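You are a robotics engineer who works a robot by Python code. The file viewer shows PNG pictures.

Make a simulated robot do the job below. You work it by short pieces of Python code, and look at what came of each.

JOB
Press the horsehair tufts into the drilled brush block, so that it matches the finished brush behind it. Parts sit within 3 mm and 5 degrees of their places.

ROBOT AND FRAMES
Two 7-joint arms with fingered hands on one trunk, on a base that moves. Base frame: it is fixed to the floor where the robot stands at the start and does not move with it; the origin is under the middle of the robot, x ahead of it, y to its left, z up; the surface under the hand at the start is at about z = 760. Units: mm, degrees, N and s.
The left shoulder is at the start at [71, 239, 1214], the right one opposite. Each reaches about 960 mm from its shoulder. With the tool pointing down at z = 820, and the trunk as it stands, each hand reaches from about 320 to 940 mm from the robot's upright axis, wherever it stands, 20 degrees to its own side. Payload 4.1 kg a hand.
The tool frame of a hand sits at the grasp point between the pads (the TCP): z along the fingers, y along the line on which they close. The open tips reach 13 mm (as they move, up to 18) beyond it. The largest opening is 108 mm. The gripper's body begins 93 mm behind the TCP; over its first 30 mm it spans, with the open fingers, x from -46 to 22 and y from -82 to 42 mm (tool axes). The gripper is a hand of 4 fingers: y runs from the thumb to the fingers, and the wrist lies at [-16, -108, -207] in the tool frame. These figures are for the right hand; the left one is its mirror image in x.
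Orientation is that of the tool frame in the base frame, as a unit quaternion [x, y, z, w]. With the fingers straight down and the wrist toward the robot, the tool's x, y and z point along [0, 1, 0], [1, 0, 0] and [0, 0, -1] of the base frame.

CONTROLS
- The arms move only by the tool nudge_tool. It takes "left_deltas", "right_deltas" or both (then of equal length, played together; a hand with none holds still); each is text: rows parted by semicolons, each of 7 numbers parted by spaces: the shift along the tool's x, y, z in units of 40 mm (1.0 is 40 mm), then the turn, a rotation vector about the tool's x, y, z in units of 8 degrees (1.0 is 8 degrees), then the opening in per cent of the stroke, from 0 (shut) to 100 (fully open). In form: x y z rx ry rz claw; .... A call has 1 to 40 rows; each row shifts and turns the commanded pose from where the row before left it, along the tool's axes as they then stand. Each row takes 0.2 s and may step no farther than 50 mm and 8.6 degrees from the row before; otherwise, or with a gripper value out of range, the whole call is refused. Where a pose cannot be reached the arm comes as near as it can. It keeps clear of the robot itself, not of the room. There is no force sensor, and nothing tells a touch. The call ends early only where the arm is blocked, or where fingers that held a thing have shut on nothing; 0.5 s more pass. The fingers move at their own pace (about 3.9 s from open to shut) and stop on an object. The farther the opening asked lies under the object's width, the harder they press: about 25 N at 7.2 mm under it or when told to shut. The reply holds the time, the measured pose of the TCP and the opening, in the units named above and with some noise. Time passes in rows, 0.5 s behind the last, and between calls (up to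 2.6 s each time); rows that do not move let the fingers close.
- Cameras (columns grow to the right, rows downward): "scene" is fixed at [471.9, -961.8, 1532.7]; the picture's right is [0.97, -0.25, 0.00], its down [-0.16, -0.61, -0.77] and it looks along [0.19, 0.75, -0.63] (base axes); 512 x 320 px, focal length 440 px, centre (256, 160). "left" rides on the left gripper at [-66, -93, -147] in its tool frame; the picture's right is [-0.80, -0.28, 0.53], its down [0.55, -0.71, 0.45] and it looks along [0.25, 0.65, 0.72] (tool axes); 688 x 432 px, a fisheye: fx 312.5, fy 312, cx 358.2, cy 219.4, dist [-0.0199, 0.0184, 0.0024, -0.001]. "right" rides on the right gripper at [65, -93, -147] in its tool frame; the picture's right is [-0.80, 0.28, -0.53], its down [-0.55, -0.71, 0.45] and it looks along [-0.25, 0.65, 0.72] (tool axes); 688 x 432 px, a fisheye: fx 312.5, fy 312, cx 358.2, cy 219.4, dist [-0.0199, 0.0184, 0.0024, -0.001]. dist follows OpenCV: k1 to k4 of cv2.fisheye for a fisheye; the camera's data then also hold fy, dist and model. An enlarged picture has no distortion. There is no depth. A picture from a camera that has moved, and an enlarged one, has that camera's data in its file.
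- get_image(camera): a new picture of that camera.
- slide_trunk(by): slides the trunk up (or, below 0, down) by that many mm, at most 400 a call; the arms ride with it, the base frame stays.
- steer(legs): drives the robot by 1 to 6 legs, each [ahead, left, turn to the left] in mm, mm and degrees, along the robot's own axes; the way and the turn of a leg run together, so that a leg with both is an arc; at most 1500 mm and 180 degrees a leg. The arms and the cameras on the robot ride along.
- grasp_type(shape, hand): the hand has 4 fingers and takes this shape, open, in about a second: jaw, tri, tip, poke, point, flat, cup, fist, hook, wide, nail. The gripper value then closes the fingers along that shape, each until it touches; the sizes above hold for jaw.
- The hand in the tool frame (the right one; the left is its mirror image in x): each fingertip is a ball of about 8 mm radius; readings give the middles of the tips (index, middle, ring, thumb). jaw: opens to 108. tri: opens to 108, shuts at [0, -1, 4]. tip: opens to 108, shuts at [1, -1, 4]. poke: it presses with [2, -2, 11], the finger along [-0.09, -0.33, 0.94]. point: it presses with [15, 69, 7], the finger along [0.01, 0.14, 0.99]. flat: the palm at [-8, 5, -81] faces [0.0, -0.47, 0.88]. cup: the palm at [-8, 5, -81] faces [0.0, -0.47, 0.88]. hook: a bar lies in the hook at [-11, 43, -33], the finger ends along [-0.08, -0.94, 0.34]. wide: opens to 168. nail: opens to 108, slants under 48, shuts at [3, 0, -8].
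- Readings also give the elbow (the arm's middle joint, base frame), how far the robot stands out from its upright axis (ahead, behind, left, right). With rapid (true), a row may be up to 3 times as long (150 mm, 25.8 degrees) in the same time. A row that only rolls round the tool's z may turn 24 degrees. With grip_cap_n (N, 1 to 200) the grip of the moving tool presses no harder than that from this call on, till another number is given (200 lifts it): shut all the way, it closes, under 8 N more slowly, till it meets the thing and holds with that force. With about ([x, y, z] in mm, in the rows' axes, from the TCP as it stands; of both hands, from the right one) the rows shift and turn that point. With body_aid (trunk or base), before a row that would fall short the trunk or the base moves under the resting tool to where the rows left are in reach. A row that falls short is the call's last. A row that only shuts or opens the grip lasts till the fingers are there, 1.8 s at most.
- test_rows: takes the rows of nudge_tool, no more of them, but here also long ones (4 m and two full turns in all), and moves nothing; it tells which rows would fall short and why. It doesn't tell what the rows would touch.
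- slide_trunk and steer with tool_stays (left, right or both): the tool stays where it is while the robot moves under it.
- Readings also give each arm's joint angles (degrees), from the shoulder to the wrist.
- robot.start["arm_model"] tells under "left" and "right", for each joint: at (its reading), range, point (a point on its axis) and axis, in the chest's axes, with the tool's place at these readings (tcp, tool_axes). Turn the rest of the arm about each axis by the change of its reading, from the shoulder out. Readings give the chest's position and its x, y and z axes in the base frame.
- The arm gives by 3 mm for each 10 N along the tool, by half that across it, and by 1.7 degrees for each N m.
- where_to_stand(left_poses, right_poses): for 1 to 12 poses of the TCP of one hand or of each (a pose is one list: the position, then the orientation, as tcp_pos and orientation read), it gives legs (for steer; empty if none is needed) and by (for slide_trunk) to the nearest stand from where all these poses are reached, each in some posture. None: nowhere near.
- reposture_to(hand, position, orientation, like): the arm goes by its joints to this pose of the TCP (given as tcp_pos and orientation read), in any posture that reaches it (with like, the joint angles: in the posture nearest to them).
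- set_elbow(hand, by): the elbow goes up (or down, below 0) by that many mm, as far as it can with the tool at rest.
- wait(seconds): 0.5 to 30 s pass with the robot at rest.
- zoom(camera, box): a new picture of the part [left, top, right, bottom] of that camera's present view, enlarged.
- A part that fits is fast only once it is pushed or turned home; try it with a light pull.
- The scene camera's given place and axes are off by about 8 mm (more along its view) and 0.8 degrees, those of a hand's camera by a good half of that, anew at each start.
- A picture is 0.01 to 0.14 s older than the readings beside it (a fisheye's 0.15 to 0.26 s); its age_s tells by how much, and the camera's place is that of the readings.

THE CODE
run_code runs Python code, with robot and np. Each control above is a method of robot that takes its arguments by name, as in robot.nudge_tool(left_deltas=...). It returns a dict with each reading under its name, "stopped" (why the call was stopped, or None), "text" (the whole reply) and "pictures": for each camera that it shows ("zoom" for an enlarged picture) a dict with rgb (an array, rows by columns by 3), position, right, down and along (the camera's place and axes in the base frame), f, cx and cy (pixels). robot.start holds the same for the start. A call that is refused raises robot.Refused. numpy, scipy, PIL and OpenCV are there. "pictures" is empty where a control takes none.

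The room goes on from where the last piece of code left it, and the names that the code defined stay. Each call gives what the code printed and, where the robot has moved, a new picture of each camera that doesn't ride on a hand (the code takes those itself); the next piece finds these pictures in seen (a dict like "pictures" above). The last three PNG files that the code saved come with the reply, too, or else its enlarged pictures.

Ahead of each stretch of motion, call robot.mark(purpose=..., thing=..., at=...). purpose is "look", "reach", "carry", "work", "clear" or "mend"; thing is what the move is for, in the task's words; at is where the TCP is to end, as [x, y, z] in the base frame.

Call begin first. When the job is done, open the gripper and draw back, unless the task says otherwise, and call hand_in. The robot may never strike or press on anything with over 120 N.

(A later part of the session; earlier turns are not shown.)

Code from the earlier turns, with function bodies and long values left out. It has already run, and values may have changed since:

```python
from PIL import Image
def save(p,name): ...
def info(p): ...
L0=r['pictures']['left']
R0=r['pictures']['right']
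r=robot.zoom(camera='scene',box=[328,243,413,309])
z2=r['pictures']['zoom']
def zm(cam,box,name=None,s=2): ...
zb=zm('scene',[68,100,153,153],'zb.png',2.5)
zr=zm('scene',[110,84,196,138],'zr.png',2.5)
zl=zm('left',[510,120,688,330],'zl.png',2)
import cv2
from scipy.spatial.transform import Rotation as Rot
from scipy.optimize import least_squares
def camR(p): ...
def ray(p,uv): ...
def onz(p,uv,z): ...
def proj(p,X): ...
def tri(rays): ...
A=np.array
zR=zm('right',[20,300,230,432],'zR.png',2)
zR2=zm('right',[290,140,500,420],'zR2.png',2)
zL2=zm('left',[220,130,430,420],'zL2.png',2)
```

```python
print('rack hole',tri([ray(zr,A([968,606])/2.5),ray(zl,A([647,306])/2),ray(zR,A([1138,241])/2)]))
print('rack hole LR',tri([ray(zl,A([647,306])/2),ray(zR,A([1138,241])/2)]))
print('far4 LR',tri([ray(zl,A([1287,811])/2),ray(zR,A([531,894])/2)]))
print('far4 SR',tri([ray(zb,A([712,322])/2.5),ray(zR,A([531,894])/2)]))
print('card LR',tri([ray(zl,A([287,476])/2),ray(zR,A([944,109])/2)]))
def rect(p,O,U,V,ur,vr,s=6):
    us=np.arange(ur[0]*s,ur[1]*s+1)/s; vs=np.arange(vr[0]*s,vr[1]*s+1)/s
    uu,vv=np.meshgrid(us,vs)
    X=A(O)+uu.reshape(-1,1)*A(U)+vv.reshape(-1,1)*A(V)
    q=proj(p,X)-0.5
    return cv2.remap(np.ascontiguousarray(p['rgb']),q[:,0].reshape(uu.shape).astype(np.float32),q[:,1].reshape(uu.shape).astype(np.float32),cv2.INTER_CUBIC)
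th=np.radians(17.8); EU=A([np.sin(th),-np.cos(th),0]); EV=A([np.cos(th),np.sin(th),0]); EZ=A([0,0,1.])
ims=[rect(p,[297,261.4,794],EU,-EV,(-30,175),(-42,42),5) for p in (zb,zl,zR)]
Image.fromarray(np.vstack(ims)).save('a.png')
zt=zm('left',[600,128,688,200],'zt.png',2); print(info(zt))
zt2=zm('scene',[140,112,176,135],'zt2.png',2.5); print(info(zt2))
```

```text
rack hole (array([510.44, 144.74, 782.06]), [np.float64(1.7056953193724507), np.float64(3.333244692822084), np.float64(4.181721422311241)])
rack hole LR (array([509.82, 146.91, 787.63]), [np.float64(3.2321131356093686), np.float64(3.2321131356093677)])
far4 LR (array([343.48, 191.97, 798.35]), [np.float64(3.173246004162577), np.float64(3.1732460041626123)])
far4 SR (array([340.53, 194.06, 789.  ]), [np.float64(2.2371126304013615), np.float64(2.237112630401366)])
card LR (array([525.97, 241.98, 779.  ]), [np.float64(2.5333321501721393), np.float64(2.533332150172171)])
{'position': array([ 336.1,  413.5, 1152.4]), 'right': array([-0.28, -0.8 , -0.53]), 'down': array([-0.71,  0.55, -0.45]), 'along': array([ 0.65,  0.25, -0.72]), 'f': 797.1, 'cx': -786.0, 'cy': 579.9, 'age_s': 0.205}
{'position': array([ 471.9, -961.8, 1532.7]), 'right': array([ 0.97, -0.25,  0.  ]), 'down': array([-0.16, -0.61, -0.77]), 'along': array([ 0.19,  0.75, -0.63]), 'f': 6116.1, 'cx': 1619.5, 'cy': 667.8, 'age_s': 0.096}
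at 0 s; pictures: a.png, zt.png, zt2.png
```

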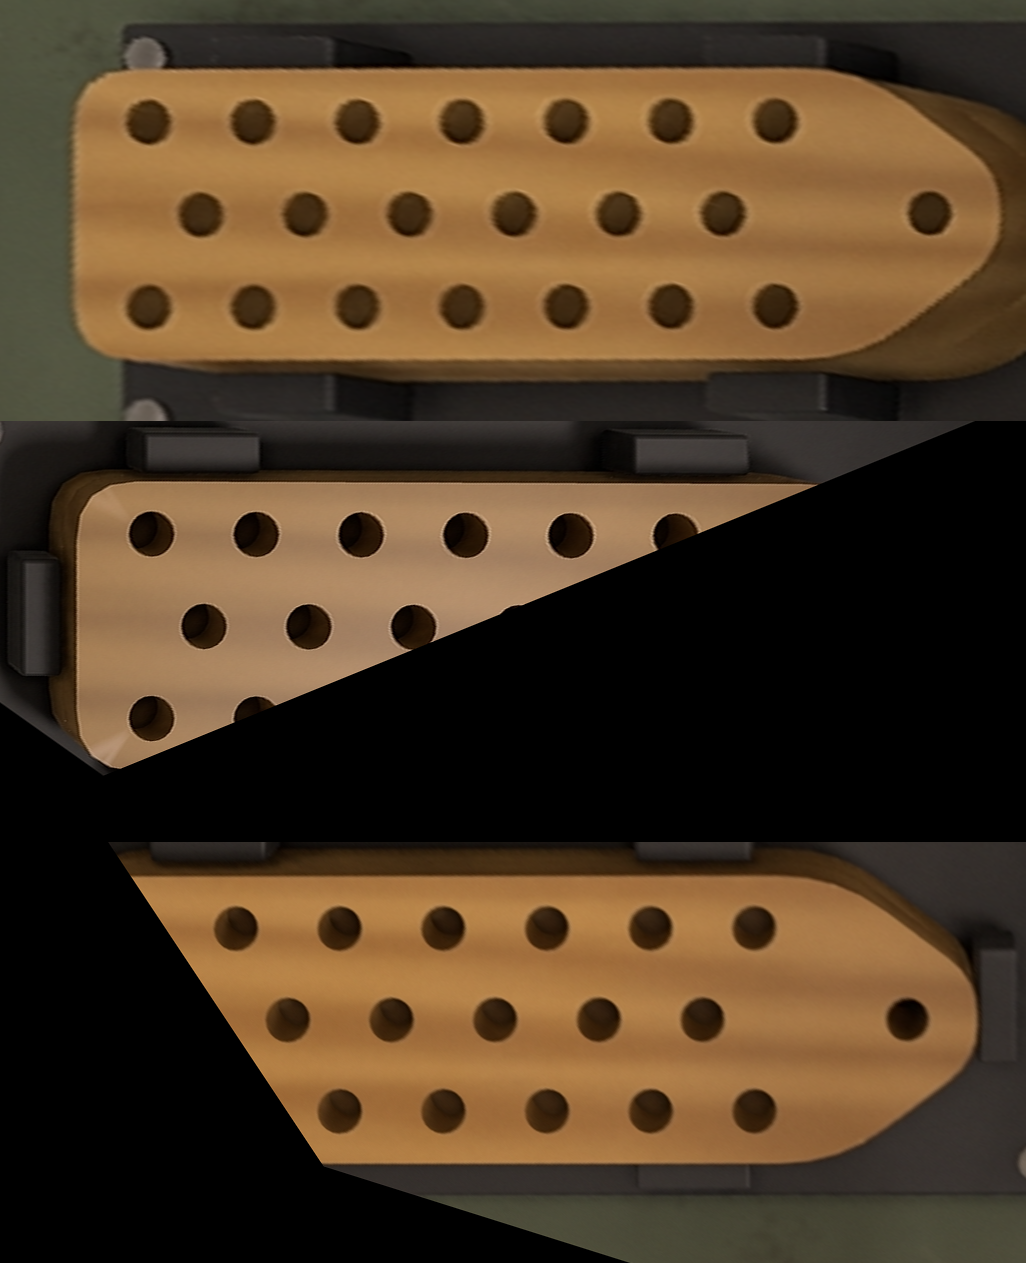

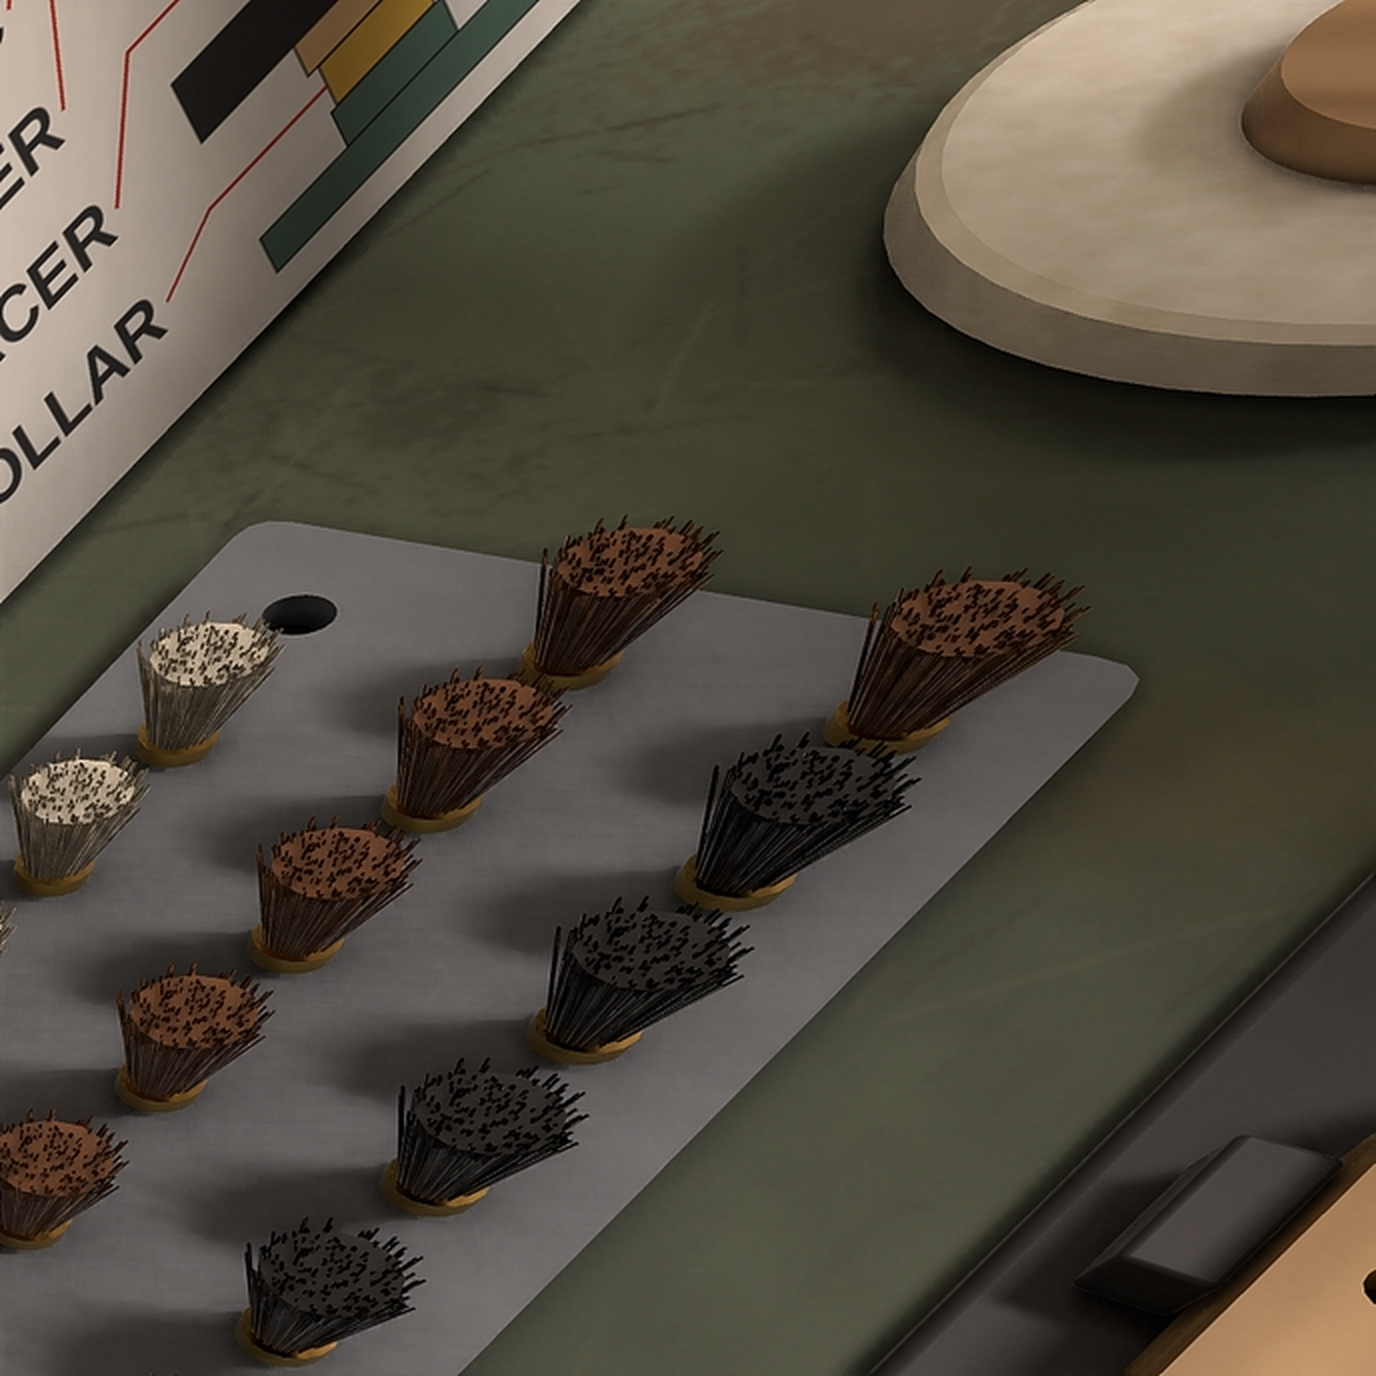

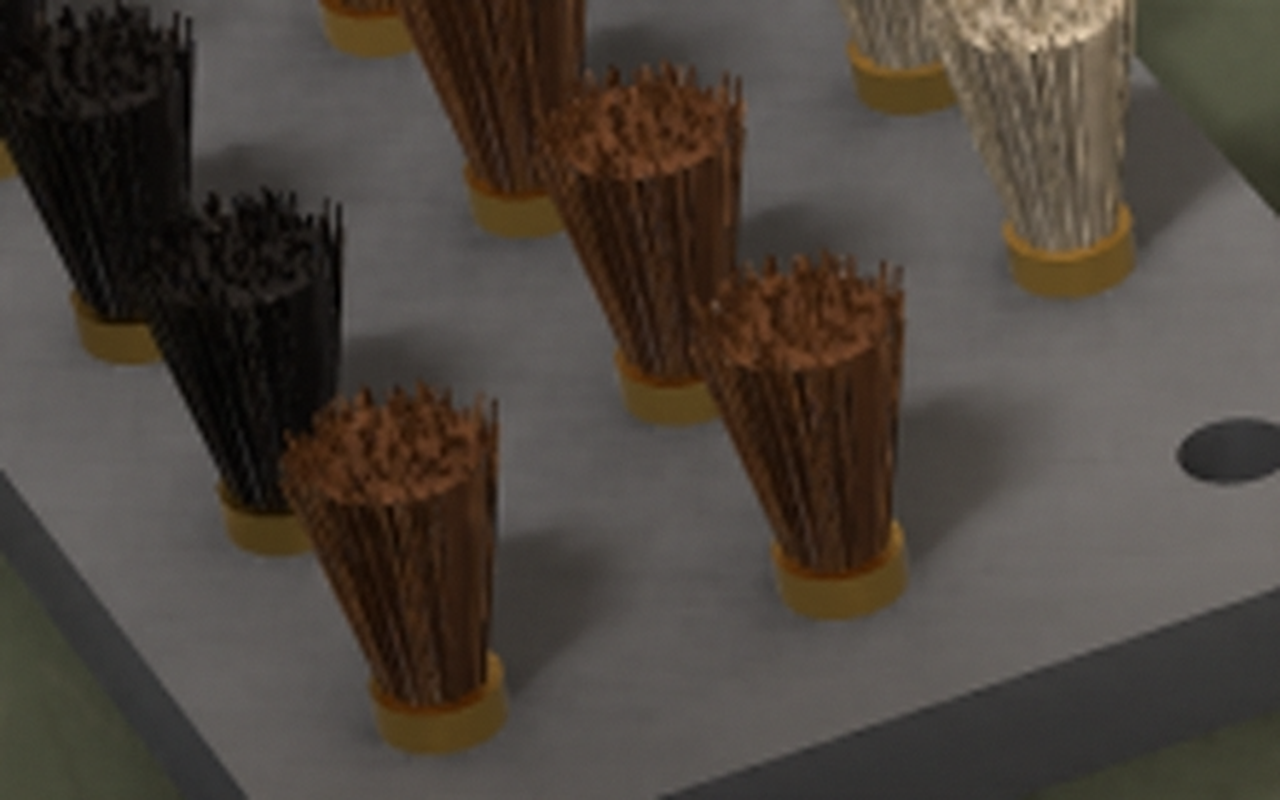

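```python
S0=robot.start['pictures']['scene']
for uv in [(10,248),(95,218),(100,215)]: 
    X=onz(S0,uv,0); print('floor',uv,X,X@EU,X@EV)
for uv in [(62,100),(180,320),(195,64),(440,270),(170,152),(203,183),(272,217),(297,303),(131,186),(247,185),(305,160)]:
    X=onz(S0,uv,772); print('table',uv,X,X@EU,X@EV)
def Rtool(yaw):
    a=np.radians(yaw); y=A([np.cos(a),np.sin(a),0]); z=A([0,0,-1.]); return np.array([np.cross(y,z),y,z]).T
def quat(R): return list(Rot.from_matrix(R).as_quat())
B0=A([297,261.4,794.]); K0=A([379,312.7,782.])
poses=[]
for (u,v,yw) in [(0,-18.5,-30),(126,-18.5,-30),(0,18.5,30),(126,18.5,30),(10,0,0)]:
    poses.append([float(x) for x in list(B0+u*EU+v*EV+25*EZ)+quat(Rtool(17.8+yw))])
for (u,v) in [(0,0),(204,0),(0,72),(170,72)]:
    poses.append([float(x) for x in list(K0+u*EU+v*EV+25*EZ)+quat(Rtool(17.8))])
print(robot.where_to_stand(left_poses=poses))
AM=robot.start['arm_model']
def fk(hand,q,allp=False):
    m=AM[hand]; R=np.eye(3); t=np.zeros(3); pts=[]
    for i in range(7):
        p=A(m['point'][i]); a=A(m['axis'][i]); a=a/np.linalg.norm(a)
        pts.append(R@p+t)
        Ri=Rot.from_rotvec(a*np.radians(q[i]-m['at'][i])).as_matrix()
        t=t+R@(p-Ri@p); R=R@Ri
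    P=R@A(m['tcp'])+t; Rt=R@A(m['tool_axes']).T
    return (P,Rt,pts) if allp else (P,Rt)
def ik(hand,P,R,q0,chest=A([3.9,1.8,1213]),head=0):
    Rc=Rot.from_euler('z',head,degrees=True).as_matrix()
    P=Rc.T@(P-chest); R=Rc.T@R
    rg=A(AM[hand]['range'])
    def f(q):
        p,r=fk(hand,q); return np.r_[p-P,Rot.from_matrix(r@R.T).as_rotvec()*300,0.01*(q-q0)]
    s=least_squares(f,np.clip(q0,rg[:,0]+.1,rg[:,1]-.1),bounds=(rg[:,0],rg[:,1]))
    return s.x,np.linalg.norm(s.fun[:6]),Rc@fk(hand,s.x,True)[2][3]+chest
q0=A(AM['left']['at'])
for ch in ([3.9,1.8,1213],[3.9,1.8,1400],[-150,0,1213],[-250,0,1213],[-200,0,1313]):
    print(ch)
    for p in poses:
        q,e,el=ik('left',A(p[:3]),Rot.from_quat(p[3:]).as_matrix(),q0,A(ch)); print('  ',q.round(0),round(e,1),el.round(0))
zs=zm('scene',[0,120,200,320],'zs.png',2)
zs=zm('scene',[0,0,320,200],'zs2.png',2)
```

```text
floor (10, 248) [-264.98  523.77   -0.  ] -579.7046145047307 -92.18469001867227
floor (95, 218) [ 94.25 616.33   0.  ] -558.0117347961896 278.1455475917739
floor (100, 215) [116.87 630.5    0.  ] -564.594553519954 304.0209258044103
table (62, 100) [168.12 392.36 772.  ] -322.1824446118024 280.01353787294363
table (180, 320) [ 445.85 -490.55  772.  ] 603.3646691681233 274.54973891216497
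table (195, 64) [626.08 534.31 772.  ] -317.341072308134 759.4476284221938
table (440, 270) [ 985.58 -512.75  772.  ] 789.4943689208834 781.6571462864247
table (170, 152) [481.12  28.35 772.  ] 120.07995166840357 466.7609380225378
table (203, 183) [ 549.57 -121.58  772.  ] 283.7614402957573 486.0967377218042
table (272, 217) [ 687.73 -279.86  772.  ] 476.7008117747799 569.2590329494611
table (297, 303) [ 671.41 -511.63  772.  ] 692.3834951265134 482.8655634232701
table (131, 186) [370.55 -86.81 772.  ] 195.92975582811408 326.2735960441211
table (247, 185) [ 656.93 -157.23  772.  ] 350.52123259643656 577.4173115646419
table (305, 160) [833.62 -99.36 772.  ] 349.4404849484436 763.3356359959506
{'stopped': None, 'text': 'legs: []\nby: 100.0', 'legs': [], 'by': 100.0, 'pictures': {}}
[3.9, 1.8, 1213]
   [  60.   75. -147.  144.  -41.  -70.  125.] 21.7 [ 266.  575. 1192.]
   [-34. -23. -31. 144. -23. -83. -20.] 11.1 [-75.  64. 901.]
   [ -20.   10.  -34.  143.  -39. -107.   60.] 0.0 [-38. 286. 848.]
   [  -9.   -0.  -47.  130.  -49. -115.   66.] 0.0 [ 34. 214. 832.]
   [-33. -15. -20. 144. -30. -79.   8.] 27.0 [-89. 118. 883.]
   [-18.  15. -15. 142.  -9. -90.  32.] 0.0 [-22. 329. 852.]
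   [   2.    8.  -44.  127.  -26. -103.   53.] 0.0 [108. 271. 833.]
   [ -8.  19. -10. 133.  -3. -91.  33.] 0.0 [ 48. 356. 849.]
   [  6.  11. -33. 123. -17. -99.  49.] 0.0 [140. 296. 840.]
[3.9, 1.8, 1400]
   [-39.   6. -14. 125.   6. -50. -10.] 0.0 [-154.  254. 1084.]
   [-32.   4. -32. 117. -17. -52.  11.] 0.0 [-113.  236. 1060.]
   [-28.   9. -29. 113. -40. -73.  77.] 0.0 [ -95.  272. 1053.]
   [-15.   7. -46. 104. -42. -89.  91.] 0.0 [  -9.  263. 1025.]
   [-38.  -7. -14. 118. -23. -49.  21.] 0.0 [-132.  165. 1078.]
   [-24.  -1.  -6. 112. -14. -54.  20.] 0.0 [ -57.  222. 1037.]
   [ -9.   5. -39.  98. -33. -68.  61.] 0.0 [  35.  252. 1019.]
   [-14.   4.  -5. 105. -11. -57.  24.] 0.0 [   7.  263. 1022.]
   [ -4.   4. -28.  95. -26. -64.  52.] 0.0 [  71.  255. 1017.]
[-150, 0, 1213]
   [ -8.  21. -15. 140.  12. -89.  15.] 0.0 [-106.  370.  854.]
   [  4.  14. -33. 132.  -1. -93.  26.] 0.0 [-30. 315. 841.]
   [   4.   13.  -26.  125.  -24. -112.   65.] 0.0 [-26. 312. 842.]
   [  13.    2.  -35.  112.  -30. -115.   71.] 0.0 [ 30. 230. 846.]
   [ -3.  16. -24. 134. -12. -98.  41.] 0.0 [-73. 331. 842.]
   [  5.  19. -13. 121.  -2. -91.  37.] 0.0 [-20. 355. 854.]
   [ 20.   7. -33. 105. -13. -96.  53.] 0.0 [ 77. 260. 864.]
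   [ 13.  21. -11. 110.   3. -87.  35.] 0.0 [ 37. 362. 870.]
   [ 24.  10. -25.  98.  -7. -90.  48.] 0.0 [108. 280. 881.]
[-250, 0, 1213]
   [  6.  22. -14. 125.  17. -87.  15.] 0.0 [-110.  370.  861.]
   [ 15.  13. -27. 117.   6. -89.  24.] 0.0 [-49. 305. 859.]
   [  16.   14.  -23.  110.  -17. -108.   67.] 0.0 [-42. 312. 864.]
   [  26.    6.  -32.   97.  -19. -110.   77.] 0.0 [ 14. 243. 882.]
   [ 10.  16. -21. 119.  -6. -95.  42.] 0.0 [-82. 332. 855.]
   [ 17.  19. -13. 104.   2. -86.  37.] 0.0 [-33. 350. 877.]
   [ 32.   6. -28.  86.  -8. -87.  53.] 0.0 [ 49. 244. 903.]
   [ 26.  20. -11.  90.   5. -80.  35.] 0.0 [ 21. 349. 905.]
   [ 37.  10. -23.  76.  -3. -79.  48.] 0.0 [ 82. 260. 930.]
[-200, 0, 1313]
   [ -7.  16. -15. 120.  10. -72.   8.] 0.0 [-149.  336.  943.]
   [  2.  10. -28. 112.  -2. -74.  20.] 0.0 [-90. 286. 935.]
   [  4.  11. -25. 106. -24. -93.  71.] 0.0 [-78. 297. 938.]
   [ 14.   4. -35.  94. -25. -99.  82.] 0.0 [-13. 243. 948.]
   [ -3.  11. -21. 114. -14. -78.  40.] 0.0 [-125.  301.  935.]
   [  6.  14. -12. 100.  -6. -72.  35.] 0.0 [-59. 320. 946.]
   [ 21.   4. -30.  83. -16. -76.  55.] 0.0 [ 31. 239. 965.]
   [ 16.  15. -10.  88.  -2. -68.  34.] 0.0 [  5. 327. 966.]
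   [ 27.   7. -24.  74. -10. -70.  50.] 0.0 [ 70. 253. 986.]
at 0 s; pictures: scene, zs.png, zs2.png
```

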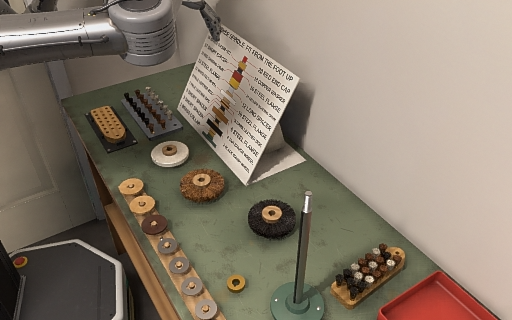

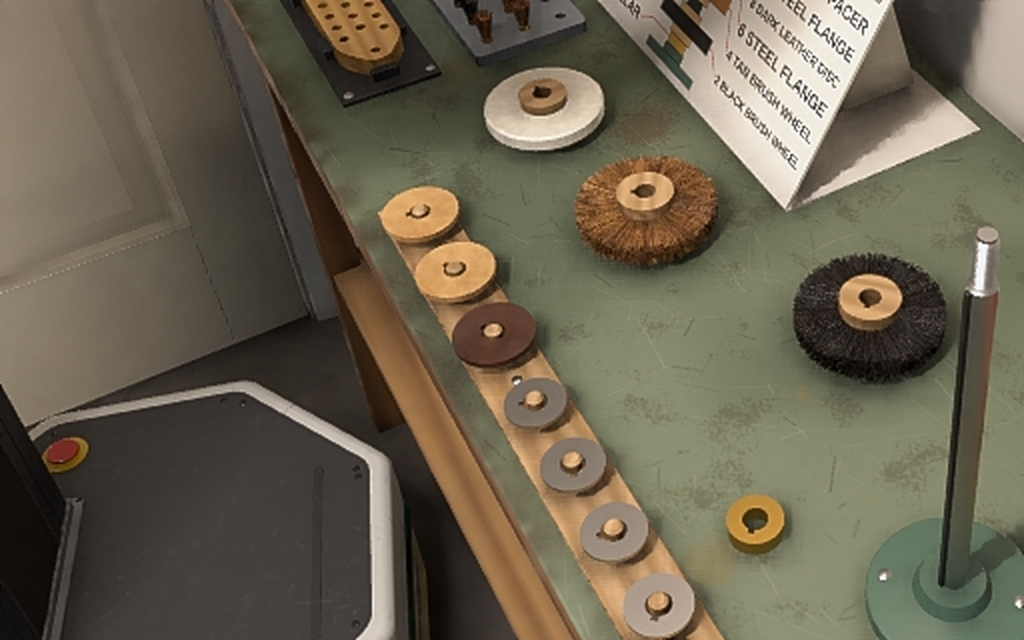

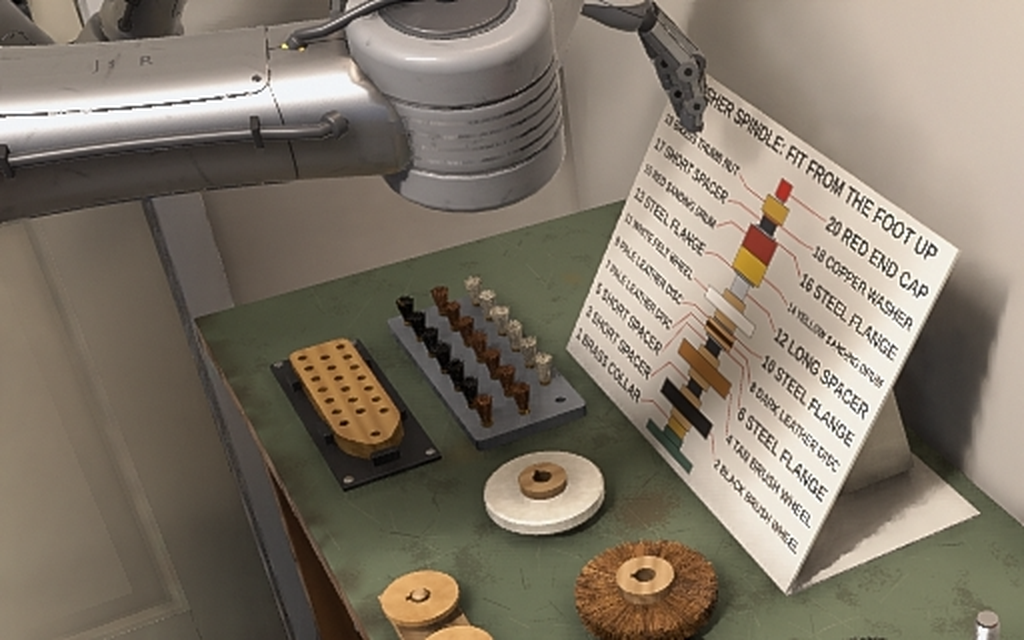

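```python
import time
t=time.time()
for i in range(5):
    r=robot.get_image(camera='left'); p=r['pictures']['left']
    print(r.keys() if i==0 else '', r.get('clock'), r.get('left_tcp_pos'), r.get('left_orientation'), p['position'], list(p['along']))
print(time.time()-t); print(r['text'])
r=robot.zoom(camera='left',box=[620,250,688,350]); print(r['text']); p=r['pictures']['zoom']; save(p,'a.png'); print(info(p))
try:
    r=robot.zoom(camera='left',box=[640,220,760,350]); print(r['text']); p=r['pictures']['zoom']; save(p,'b.png'); print(info(p))
except Exception as e: print(e)
```

```text
dict_keys(['stopped', 'text', 'taken', 'pictures']) None None None [ 336.1  413.5 1152.4] [np.float64(0.6493), np.float64(0.2485), np.float64(-0.7188)]
 None None None [ 336.1  413.5 1152.4] [np.float64(0.6493), np.float64(0.2485), np.float64(-0.7188)]
 None None None [ 336.1  413.5 1152.4] [np.float64(0.6493), np.float64(0.2485), np.float64(-0.7188)]
 None None None [ 336.1  413.5 1152.4] [np.float64(0.6493), np.float64(0.2485), np.float64(-0.7188)]
 None None None [ 336.1  413.5 1152.4] [np.float64(0.6493), np.float64(0.2485), np.float64(-0.7188)]
2.5761404037475586
taken
1.09 times; it has an f, cx and cy of its own
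{'position': array([ 336.1,  413.5, 1152.4]), 'right': array([-0.28, -0.8 , -0.53]), 'down': array([-0.71,  0.55, -0.45]), 'along': array([ 0.65,  0.25, -0.72]), 'f': 341.8, 'cx': -45.0, 'cy': -45.0, 'age_s': 0.205}
760 is not a number from 0 to 688
at 0 s; pictures: a.png
```

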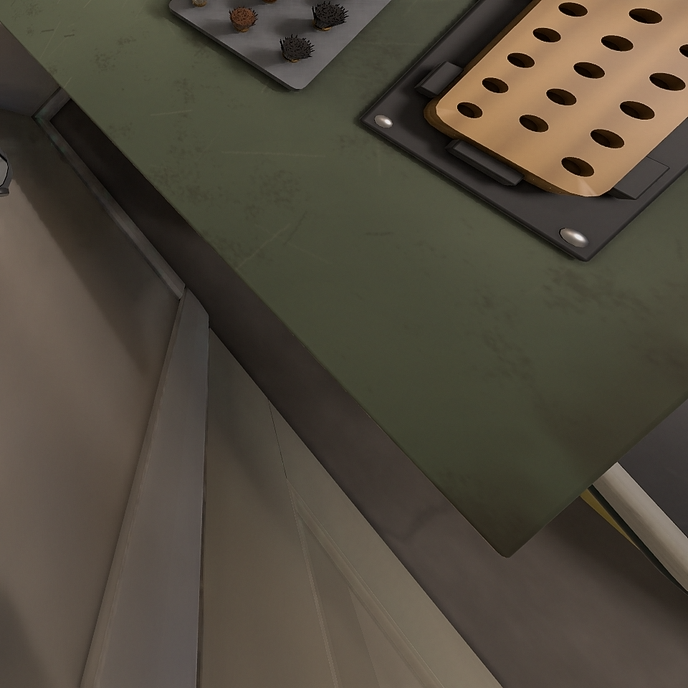

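```python
from scipy import ndimage as ndi
HOLES={}
for i in range(7): HOLES[('F',i)]=(21.*i,18.5); HOLES[('N',i)]=(21.*i,-18.5)
for i in range(6): HOLES[('M',i)]=(10.5+21*i,0.)
OUT=['k','k','w','b','b','w','b']; MID=['k','w','b','w','b','k']
COL={k:(MID if k[0]=='M' else OUT)[k[1]] for k in HOLES}
def hole(k): u,v=HOLES[k]; return B0+u*EU+v*EV
def full(cam): return robot.get_image(camera=cam)['pictures'][cam]
def zat(cam,Xs,pad,base=None,name=None,s=2):
    base=base or full(cam); q=proj(base,Xs); H,W=base['rgb'].shape[:2]
    box=[max(0,q[:,0].min()-pad),max(0,q[:,1].min()-pad),min(W,q[:,0].max()+pad),min(H,q[:,1].max()+pad)]
    return zm(cam,box,name,s)
def fitcirc(P,r=None):
    c=P.mean(0)
    if r is None:
        s=least_squares(lambda x:np.hypot(*(P-x[:2]).T)-x[2],[c[0],c[1],4.5],loss='soft_l1',f_scale=0.05); return s.x,s.fun
    s=least_squares(lambda x:np.hypot(*(P-x[:2]).T)-r,c,loss='soft_l1',f_scale=0.05); return np.r_[s.x,r],s.fun
def findhole(p,X,srch=6,r=4.5,s=10):
    E=srch+r+3
    im=rect(p,X,[1,0,0],[0,1,0],(-E,E),(-E,E),s).astype(float); g=np.log(ndi.gaussian_filter(im[...,0]*.6+im[...,1]*.4,1)+8)
    n=int((r+1.6)*s); yy,xx=np.mgrid[-n:n+1,-n:n+1]; rr=np.hypot(xx,yy)/s
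    ki=((rr<r-.2)&(rr>r-1.5)).astype(float); ko=((rr>r+.2)&(rr<r+1.5)).astype(float)
    sc=cv2.filter2D(g,-1,ko/ko.sum()-ki/ki.sum()); N=g.shape[0]; c0=(N-1)/2
    yy,xx=np.mgrid[:N,:N]; sc[np.hypot(xx-c0,yy-c0)>srch*s]=-9
    cy,cx=np.unravel_index(sc.argmax(),sc.shape); g=np.exp(g)-8
    pts=[]; rs=np.arange(r-1.3,r+1.3,0.05)
    for a in np.radians(np.arange(0,360,6)):
        pr=ndi.map_coordinates(g,[cy+rs*s*np.sin(a),cx+rs*s*np.cos(a)],order=1)
        lo,hi=pr[:8].mean(),pr[-8:].mean()
        if hi<lo*1.3+3 or lo<0.5: continue
        j=np.argmax(pr>(lo+hi)/2)
        if j<1: continue
        rr=rs[j-1]+0.05*((lo+hi)/2-pr[j-1])/(pr[j]-pr[j-1])
        pts.append([(cx-c0)/s+rr*np.cos(a),(cy-c0)/s+rr*np.sin(a)])
    if len(pts)<48: return None
    x,res=fitcirc(A(pts))
    if np.mean(np.abs(res)<0.25)*len(pts)<48: return None
    return A(X)+[x[0],x[1],0],x[2],np.std(res)
def camdir(p,X):
    c=np.linalg.inv(camR(p))@(X-p['position']); return c/np.linalg.norm(c)
VIEWS=[]
RH=K0+204*EU+72*EV
def addview(cam,pics,rd,off=(0,0,0),srch=6,tag=''):
    obs={}
    for p in pics:
        for k in list(HOLES)+[('R',6,2)]:
            X=(RH if k[0]=='R' else hole(k))+A(off)
            q=proj(p,X)[0]; H,W=p['rgb'].shape[:2]
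            if not(5<q[0]<W-5 and 5<q[1]<H-5) or k in obs: continue
            f=findhole(p,X,srch)
            if f: obs[k]=camdir(p,f[0]); print(cam,k,(f[0]-B0)@A([EU,EV]).T,round(f[1],2),round(f[2],2))
    VIEWS.append(dict(cam=cam,pos=A(pics[0]['position']),R=camR(pics[0]),obs=obs,rd=rd,tag=tag))
rd0={k:v for k,v in robot.start.items() if k not in('pictures','text')}
addview('left',[zt,zl,p],rd0)
addview('right',[zR],rd0,off=-4*EU+3*EV)
addview('scene',[zb,zr],rd0)
```

```text
left ('R', 6, 2) [179.6  165.54] 4.84 0.23
left ('F', 0) [ 0.23 19.49] 4.47 0.02
left ('N', 0) [  0.24 -17.41] 4.49 0.03
left ('F', 1) [21.18 19.41] 4.47 0.03
left ('F', 2) [42.14 19.32] 4.47 0.03
left ('F', 3) [63.09 19.24] 4.47 0.03
left ('F', 4) [84.08 19.15] 4.47 0.03
left ('M', 0) [10.71  1.  ] 4.48 0.03
left ('M', 1) [31.67  0.91] 4.49 0.03
left ('N', 1) [ 21.2 -17.5] 4.47 0.04
left ('N', 2) [ 42.18 -17.6 ] 4.47 0.03
left ('N', 3) [ 63.15 -17.67] 4.46 0.04
left ('M', 2) [52.64  0.82] 4.46 0.03
left ('M', 3) [73.62  0.74] 4.46 0.04
left ('M', 4) [94.61  0.64] 4.46 0.04
right ('F', 1) [17.11 24.75] 4.36 0.04
right ('F', 2) [37.84 24.76] 4.35 0.05
right ('N', 2) [ 37.87 -11.77] 4.38 0.05
right ('F', 3) [58.56 24.78] 4.34 0.04
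right ('N', 3) [ 58.6  -11.77] 4.37 0.05
right ('F', 4) [79.3 24.8] 4.32 0.05
right ('N', 4) [ 79.33 -11.75] 4.36 0.05
right ('F', 5) [100.03  24.82] 4.31 0.04
right ('N', 5) [100.06 -11.75] 4.34 0.05
right ('F', 6) [120.75  24.85] 4.3 0.05
right ('N', 6) [120.81 -11.73] 4.34 0.04
right ('M', 1) [27.49  6.49] 4.38 0.05
right ('M', 2) [48.21  6.5 ] 4.37 0.04
right ('M', 3) [68.94  6.51] 4.35 0.04
right ('M', 4) [89.69  6.54] 4.34 0.04
right ('M', 5) [110.43   6.54] 4.32 0.05
right ('R', 6, 2) [173.82 170.48] 4.58 0.04
scene ('F', 0) [-0.38 17.63] 4.44 0.08
scene ('N', 0) [ -0.31 -19.39] 4.42 0.05
scene ('F', 1) [20.51 17.66] 4.45 0.07
scene ('N', 1) [ 20.56 -19.37] 4.44 0.05
scene ('F', 2) [41.42 17.71] 4.42 0.07
scene ('N', 2) [ 41.43 -19.3 ] 4.43 0.06
scene ('F', 3) [62.31 17.75] 4.44 0.05
scene ('N', 3) [ 62.33 -19.31] 4.43 0.05
scene ('F', 4) [83.18 17.83] 4.42 0.05
scene ('N', 4) [ 83.2  -19.26] 4.44 0.05
scene ('F', 5) [104.08  17.87] 4.44 0.05
scene ('N', 5) [104.11 -19.2 ] 4.44 0.06
scene ('F', 6) [124.97  17.89] 4.43 0.04
scene ('N', 6) [125.   -19.15] 4.44 0.05
scene ('M', 0) [10.11 -0.89] 4.43 0.05
scene ('M', 1) [30.99 -0.82] 4.43 0.06
scene ('M', 2) [51.86 -0.78] 4.44 0.05
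scene ('M', 3) [72.73 -0.74] 4.44 0.06
scene ('M', 4) [93.62 -0.72] 4.42 0.05
scene ('M', 5) [114.55  -0.66] 4.41 0.05
scene ('R', 6, 2) [178.7  165.74] 4.85 0.07
at 0 s; pictures: none, as the robot has not moved
```

```python
LOG=[]
def keep(r,show=True):
    global RD
    RD={k:v for k,v in r.items() if k not in('pictures','text')}; LOG.append(RD)
    if show:
        P=A(RD['left_tcp_pos']); R=Rot.from_quat(RD['left_orientation']).as_matrix()
        print('t',RD['clock'],'stop',RD['stopped'],'P',P,'yaw %.2f'%(np.degrees(np.arctan2(R[1,1],R[0,1]))-17.8),'tilt',np.degrees(R[:2,2]),'w',RD['left_width'])
        print('   tips',RD['left_fingertips'],'q',RD['left_joint angles'],'chest',RD['chest position'])
    return r
robot.mark(purpose='reach',thing='black horsehair tuft',at=[float(x) for x in K0+170*EU+26*EZ])
r=keep(robot.slide_trunk(by=170)); print(r['text'])
r=keep(robot.grasp_type(shape='tip',hand='left')); print(r['text'])
L=full('left'); save(L,'l.png')
zL3=zm('left',[250,150,430,420],'zL3.png',2)
```

```text
t 2.2 stop the arm was blocked; the commanded pose is now the measured one P [ 430.7  477.4 1057.5] yaw -17.80 tilt [-0.16 -0.49] w 108.0
   tips [[-8.0, 60.7, 4.0], [9.7, 60.5, 4.2], [27.7, 61.4, -0.3], [7.2, -61.9, 1.9]] q [4.5, 40.7, 31.0, 141.5, 53.8, -112.9, 17.9] chest [5.1, 2.9, 1259.3]
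clock: 2.2
left_tcp_pos: [430.7, 477.4, 1057.5]
left_orientation: [0.707, 0.707, -0.004, 0.002]
left_width: 108.0
left_shape: jaw
left_fingertips: [[-8.0, 60.7, 4.0], [9.7, 60.5, 4.2], [27.7, 61.4, -0.3], [7.2, -61.9, 1.9]]
left_joint angles: [4.5, 40.7, 31.0, 141.5, 53.8, -112.9, 17.9]
left_elbow: [124.1, 499.2, 984.6]
right_tcp_pos: [590.1, 116.6, 1105.6]
right_orientation: [0.707, 0.708, -0.001, -0.001]
right_width: 107.8
right_shape: jaw
right_fingertips: [[9.0, 60.7, 4.4], [-10.6, 62.3, 4.3], [-27.5, 61.4, -0.9], [-7.0, -60.9, 1.8]]
right_joint angles: [88.0, 21.5, -60.1, 91.0, -127.8, 97.7, -100.6]
right_elbow: [478.1, -236.4, 1281.4]
trunk travel left (down, up): [-766.0, 174.0]
robot x, y, heading: [-0.2, -3.9, -0.1]
stands out: [673.0, 289.0, 582.0, 315.0]
chest position: [5.1, 2.9, 1259.3]
chest axes: [[1.0, 0.0002, -0.0042], [-0.0002, 1.0, -0.0019], [0.0042, 0.0019, 1.0]]
stopped: the arm was blocked; the commanded pose is now the measured one
t 3.1 stop None P [ 429.5  477.1 1058.2] yaw -17.80 tilt [-0.16 -0.49] w 104.1
   tips [[-0.5, 61.5, 3.3], [10.0, -3.4, -46.5], [26.0, -7.2, -56.6], [7.2, -61.9, 1.9]] q [4.5, 40.7, 30.9, 141.6, 53.7, -112.9, 18.0] chest [3.4, 2.0, 1259.2]
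clock: 3.1
left_tcp_pos: [429.5, 477.1, 1058.2]
left_orientation: [0.707, 0.707, -0.004, 0.002]
left_width: 104.1
left_shape: tip
left_fingertips: [[-0.5, 61.5, 3.3], [10.0, -3.4, -46.5], [26.0, -7.2, -56.6], [7.2, -61.9, 1.9]]
left_joint angles: [4.5, 40.7, 30.9, 141.6, 53.7, -112.9, 18.0]
left_elbow: [124.1, 499.2, 984.6]
right_tcp_pos: [589.3, 114.8, 1107.3]
right_orientation: [0.707, 0.708, -0.001, 0.0]
right_width: 107.8
right_shape: jaw
right_fingertips: [[9.0, 60.7, 4.4], [-10.6, 62.3, 4.3], [-27.5, 61.4, -0.9], [-7.0, -60.9, 1.8]]
right_joint angles: [88.0, 21.5, -60.1, 91.1, -127.8, 97.8, -100.6]
right_elbow: [478.1, -236.4, 1281.4]
trunk travel left (down, up): [-766.0, 174.0]
robot x, y, heading: [-0.1, -4.0, -0.1]
stands out: [671.0, 289.0, 583.0, 315.0]
chest position: [3.4, 2.0, 1259.2]
chest axes: [[1.0, 0.0, -0.0034], [0.0, 1.0, -0.0019], [0.0034, 0.0019, 1.0]]
at 3 s; pictures: scene, l.png, zL3.png
```

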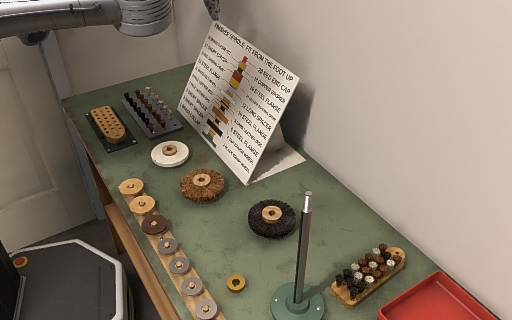

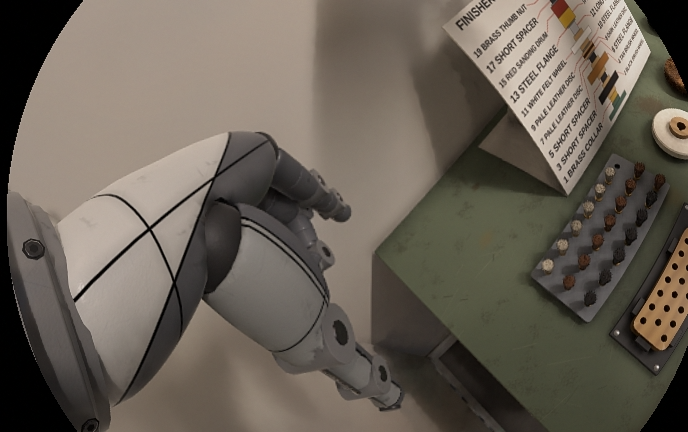

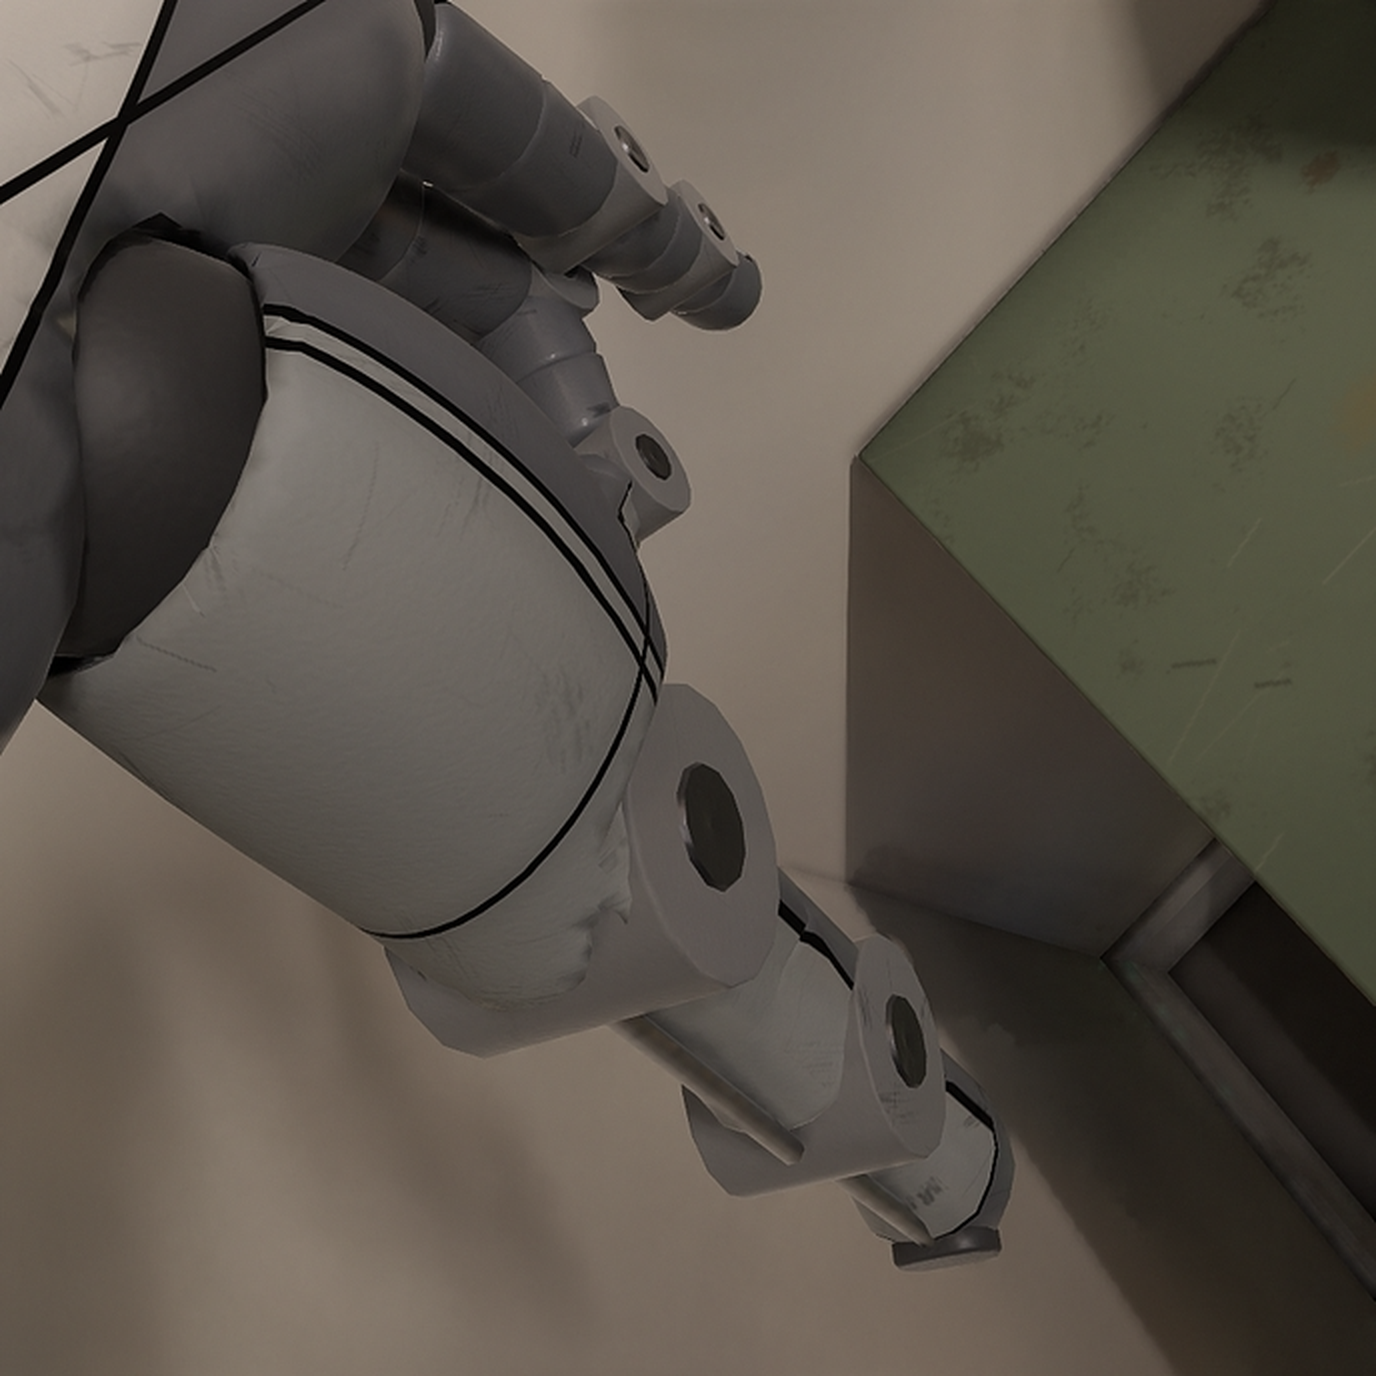

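```python
print(proj(S0,A([[124,499,985],[60,560,1050],[478,-236,1281]])))
za=zm('scene',[0,0,130,81],'za.png',2)
zc=zm('scene',[0,0,300,187],'zc.png',2)
Rr=full('right'); save(Rr,'r.png'); print(proj(Rr,A([[124,499,985],[60,560,1050]])), proj(L,A([[124,499,985],[60,560,1050]])))
```

```text
[[ 30.7   25.77]
 [  4.48   0.01]
 [145.86   2.24]]
[[-213.68  458.48]
 [-282.72  450.52]] [[516.3  657.81]
 [425.67 772.35]]
at 3 s; pictures: za.png, zc.png, r.png
```

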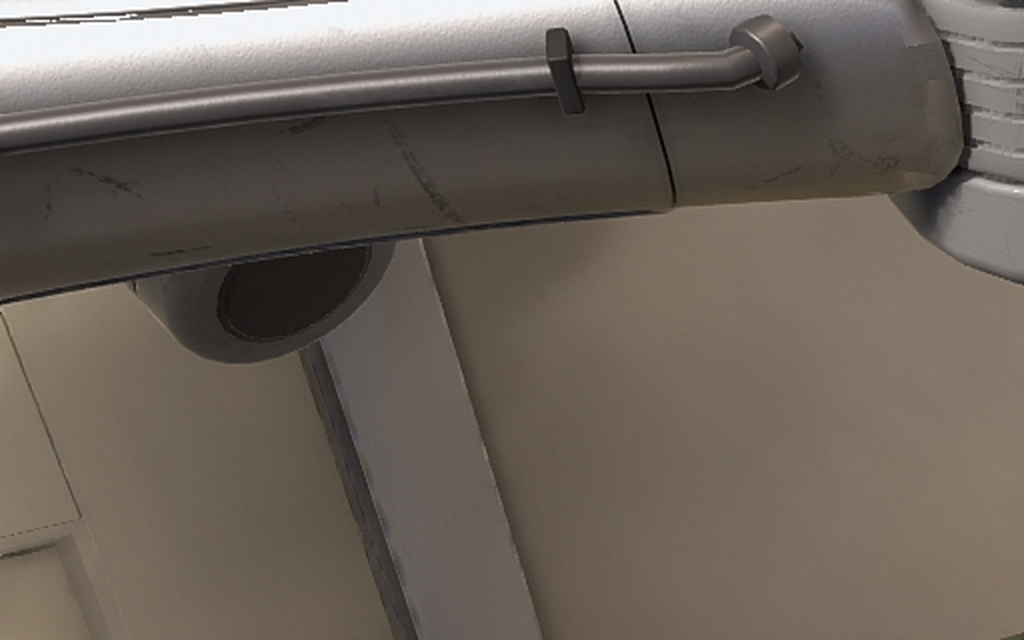

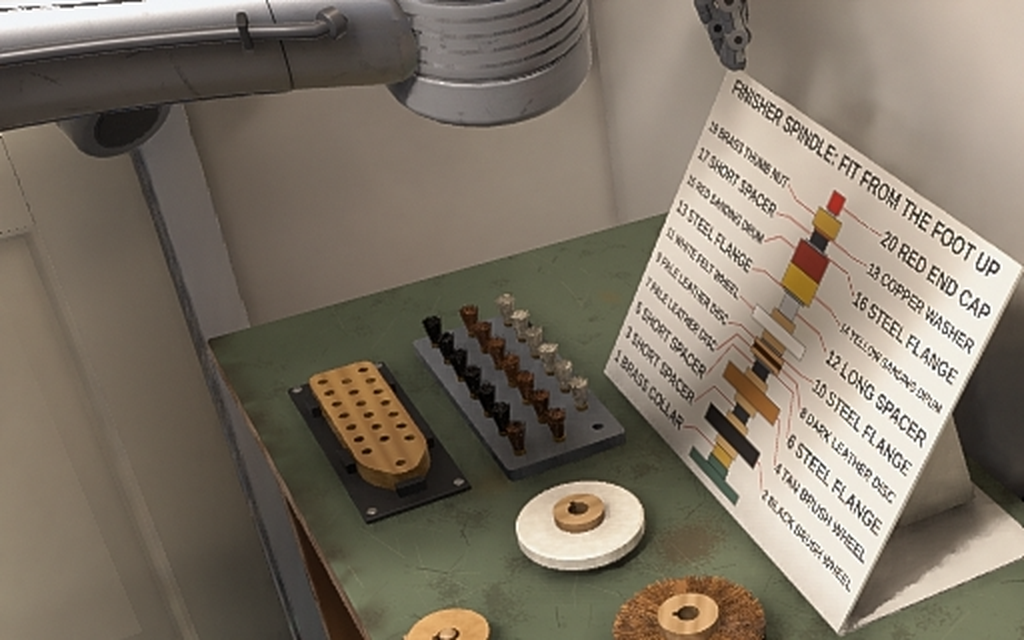

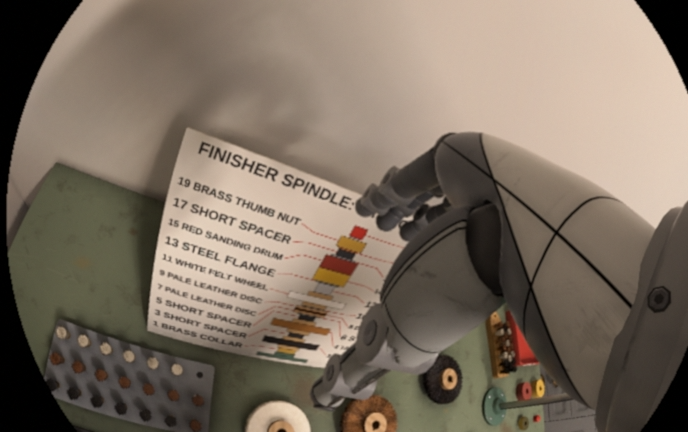

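```python
def meas():
    return A(RD['left_tcp_pos'],float),Rot.from_quat(RD['left_orientation']).as_matrix()
pz=zat('left',A([hole(k) for k in [('F',1),('F',5)]]),15); pz2=zat('left',RH,30)
addview('left',[pz,pz2],RD)
Pc,Rc=meas(); Gc=100.
def torows(poses,P=None,R=None):
    P=Pc.copy() if P is None else P.copy(); R=Rc.copy() if R is None else R.copy(); rows=[]
    for (p,r,g) in poses:
        d=np.round(R.T@(p-P)/40,5); w=np.round(np.degrees(Rot.from_matrix(R.T@r).as_rotvec())/8,5)
        rows.append(' '.join('%.5f'%x for x in np.r_[d,w])+' %.2f'%g)
        P=P+R@d*40; R=R@Rot.from_rotvec(np.radians(w*8)).as_matrix()
    return '; '.join(rows),P,R
def go(poses,show=True,**kw):
    global Pc,Rc,Gc
    s,P,R=torows(poses)
    r=keep(robot.nudge_tool(left_deltas=s,**kw),show)
    Pc,Rc,Gc=P,R,poses[-1][2]
    if r['stopped']:
        print('STOPPED',r['text']); Pc,Rc=meas()
    elif show: print('   meas-cmd',meas()[0]-Pc,np.degrees(Rot.from_matrix(meas()[1]@Rc.T).as_rotvec()))
    return r
def slerp(R0,R1,t): return R0@Rot.from_rotvec(Rot.from_matrix(R0.T@R1).as_rotvec()*t).as_matrix()
def line(P0,R0,P1,R1,g,n,ease=True):
    ts=np.arange(1,n+1)/n
    if ease: ts=0.75*(0.5-0.5*np.cos(np.pi*ts))+0.25*ts
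    return [(P0+(P1-P0)*t,slerp(R0,R1,t),g) for t in ts]
W1=K0+70*EU+10*EV+125*EZ
ps=line(Pc,Rc,W1,Rtool(8),28,11)
q=A(RD['left_joint angles'])
for p_,r_,g_ in ps:
    q,e,el=ik('left',p_,r_,q,A(RD['chest position'])); print(q.round(0),round(e,1),el.round(0),round(el@EU))
t=robot.test_rows(left_deltas=torows(ps)[0]); print(t['text'])
```

```text
left ('F', 0) [ 0.83 19.05] 4.5 0.03
left ('N', 0) [  0.85 -17.92] 4.51 0.04
left ('F', 1) [21.8  18.99] 4.5 0.02
left ('N', 1) [ 21.84 -17.98] 4.51 0.02
left ('F', 2) [42.78 18.94] 4.5 0.02
left ('N', 2) [ 42.84 -18.04] 4.51 0.02
left ('F', 3) [63.76 18.88] 4.5 0.02
left ('N', 3) [ 63.84 -18.1 ] 4.51 0.02
left ('F', 4) [84.76 18.83] 4.5 0.03
left ('F', 5) [105.75  18.77] 4.5 0.03
left ('F', 6) [126.76  18.72] 4.5 0.03
left ('M', 0) [11.33  0.55] 4.51 0.03
left ('M', 1) [32.32  0.49] 4.51 0.02
left ('M', 2) [53.3   0.43] 4.51 0.02
left ('M', 3) [74.3   0.36] 4.51 0.03
left ('M', 4) [95.3   0.31] 4.5 0.02
left ('R', 6, 2) [180.29 165.59] 4.88 0.02
[   4.   40.   29.  142.   52. -112.   18.] 0.0 [124. 495. 979.] -433
[   3.   38.   26.  143.   49. -112.   20.] 0.0 [121. 487. 971.] -426
[   6.   32.   24.  144.   43. -115.   17.] 7.4 [136. 454. 949.] -390
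[   6.   28.   19.  144.   36. -115.   16.] 17.9 [140. 426. 932.] -363
[   6.   21.   14.  144.   25. -115.   13.] 25.3 [143. 380. 910.] -319
[   8.    3.   14.  144.    5. -115.   -3.] 25.6 [155. 263. 886.] -203
[  23.  -23.   31.  144.  -18. -115.  -34.] 5.9 [221.  94. 936.] -22
[  12.  -23.   18.  144.  -18. -110.  -25.] 5.8 [168.  95. 917.] -39
[   5.  -23.    9.  144.  -20. -105.  -19.] 1.7 [128.  93. 909.] -50
[   0.  -23.    3.  143.  -21. -102.  -15.] 0.0 [103.  92. 907.] -56
[  -2.  -23.    0.  143.  -22. -100.  -13.] 0.0 [ 90.  90. 906.] -58
left hand would fall short: row 8, 9, 10, 11 (row 8: joint 1, 2, 4 at its end (1 is at the shoulder); short by 6.0 mm and 0.0 degrees; another posture of the arm reaches the last pose; with body_aid the robot looks for a place from which the rows are in reach)
left fingertips at the last pose, as now bent (base frame): [[468.0, 256.0, 904.0], [403.0, 257.0, 953.0], [398.0, 274.0, 964.0], [347.0, 246.0, 905.0]]
at 3 s; pictures: scene, 035_zoom.png, 037_zoom.png
```

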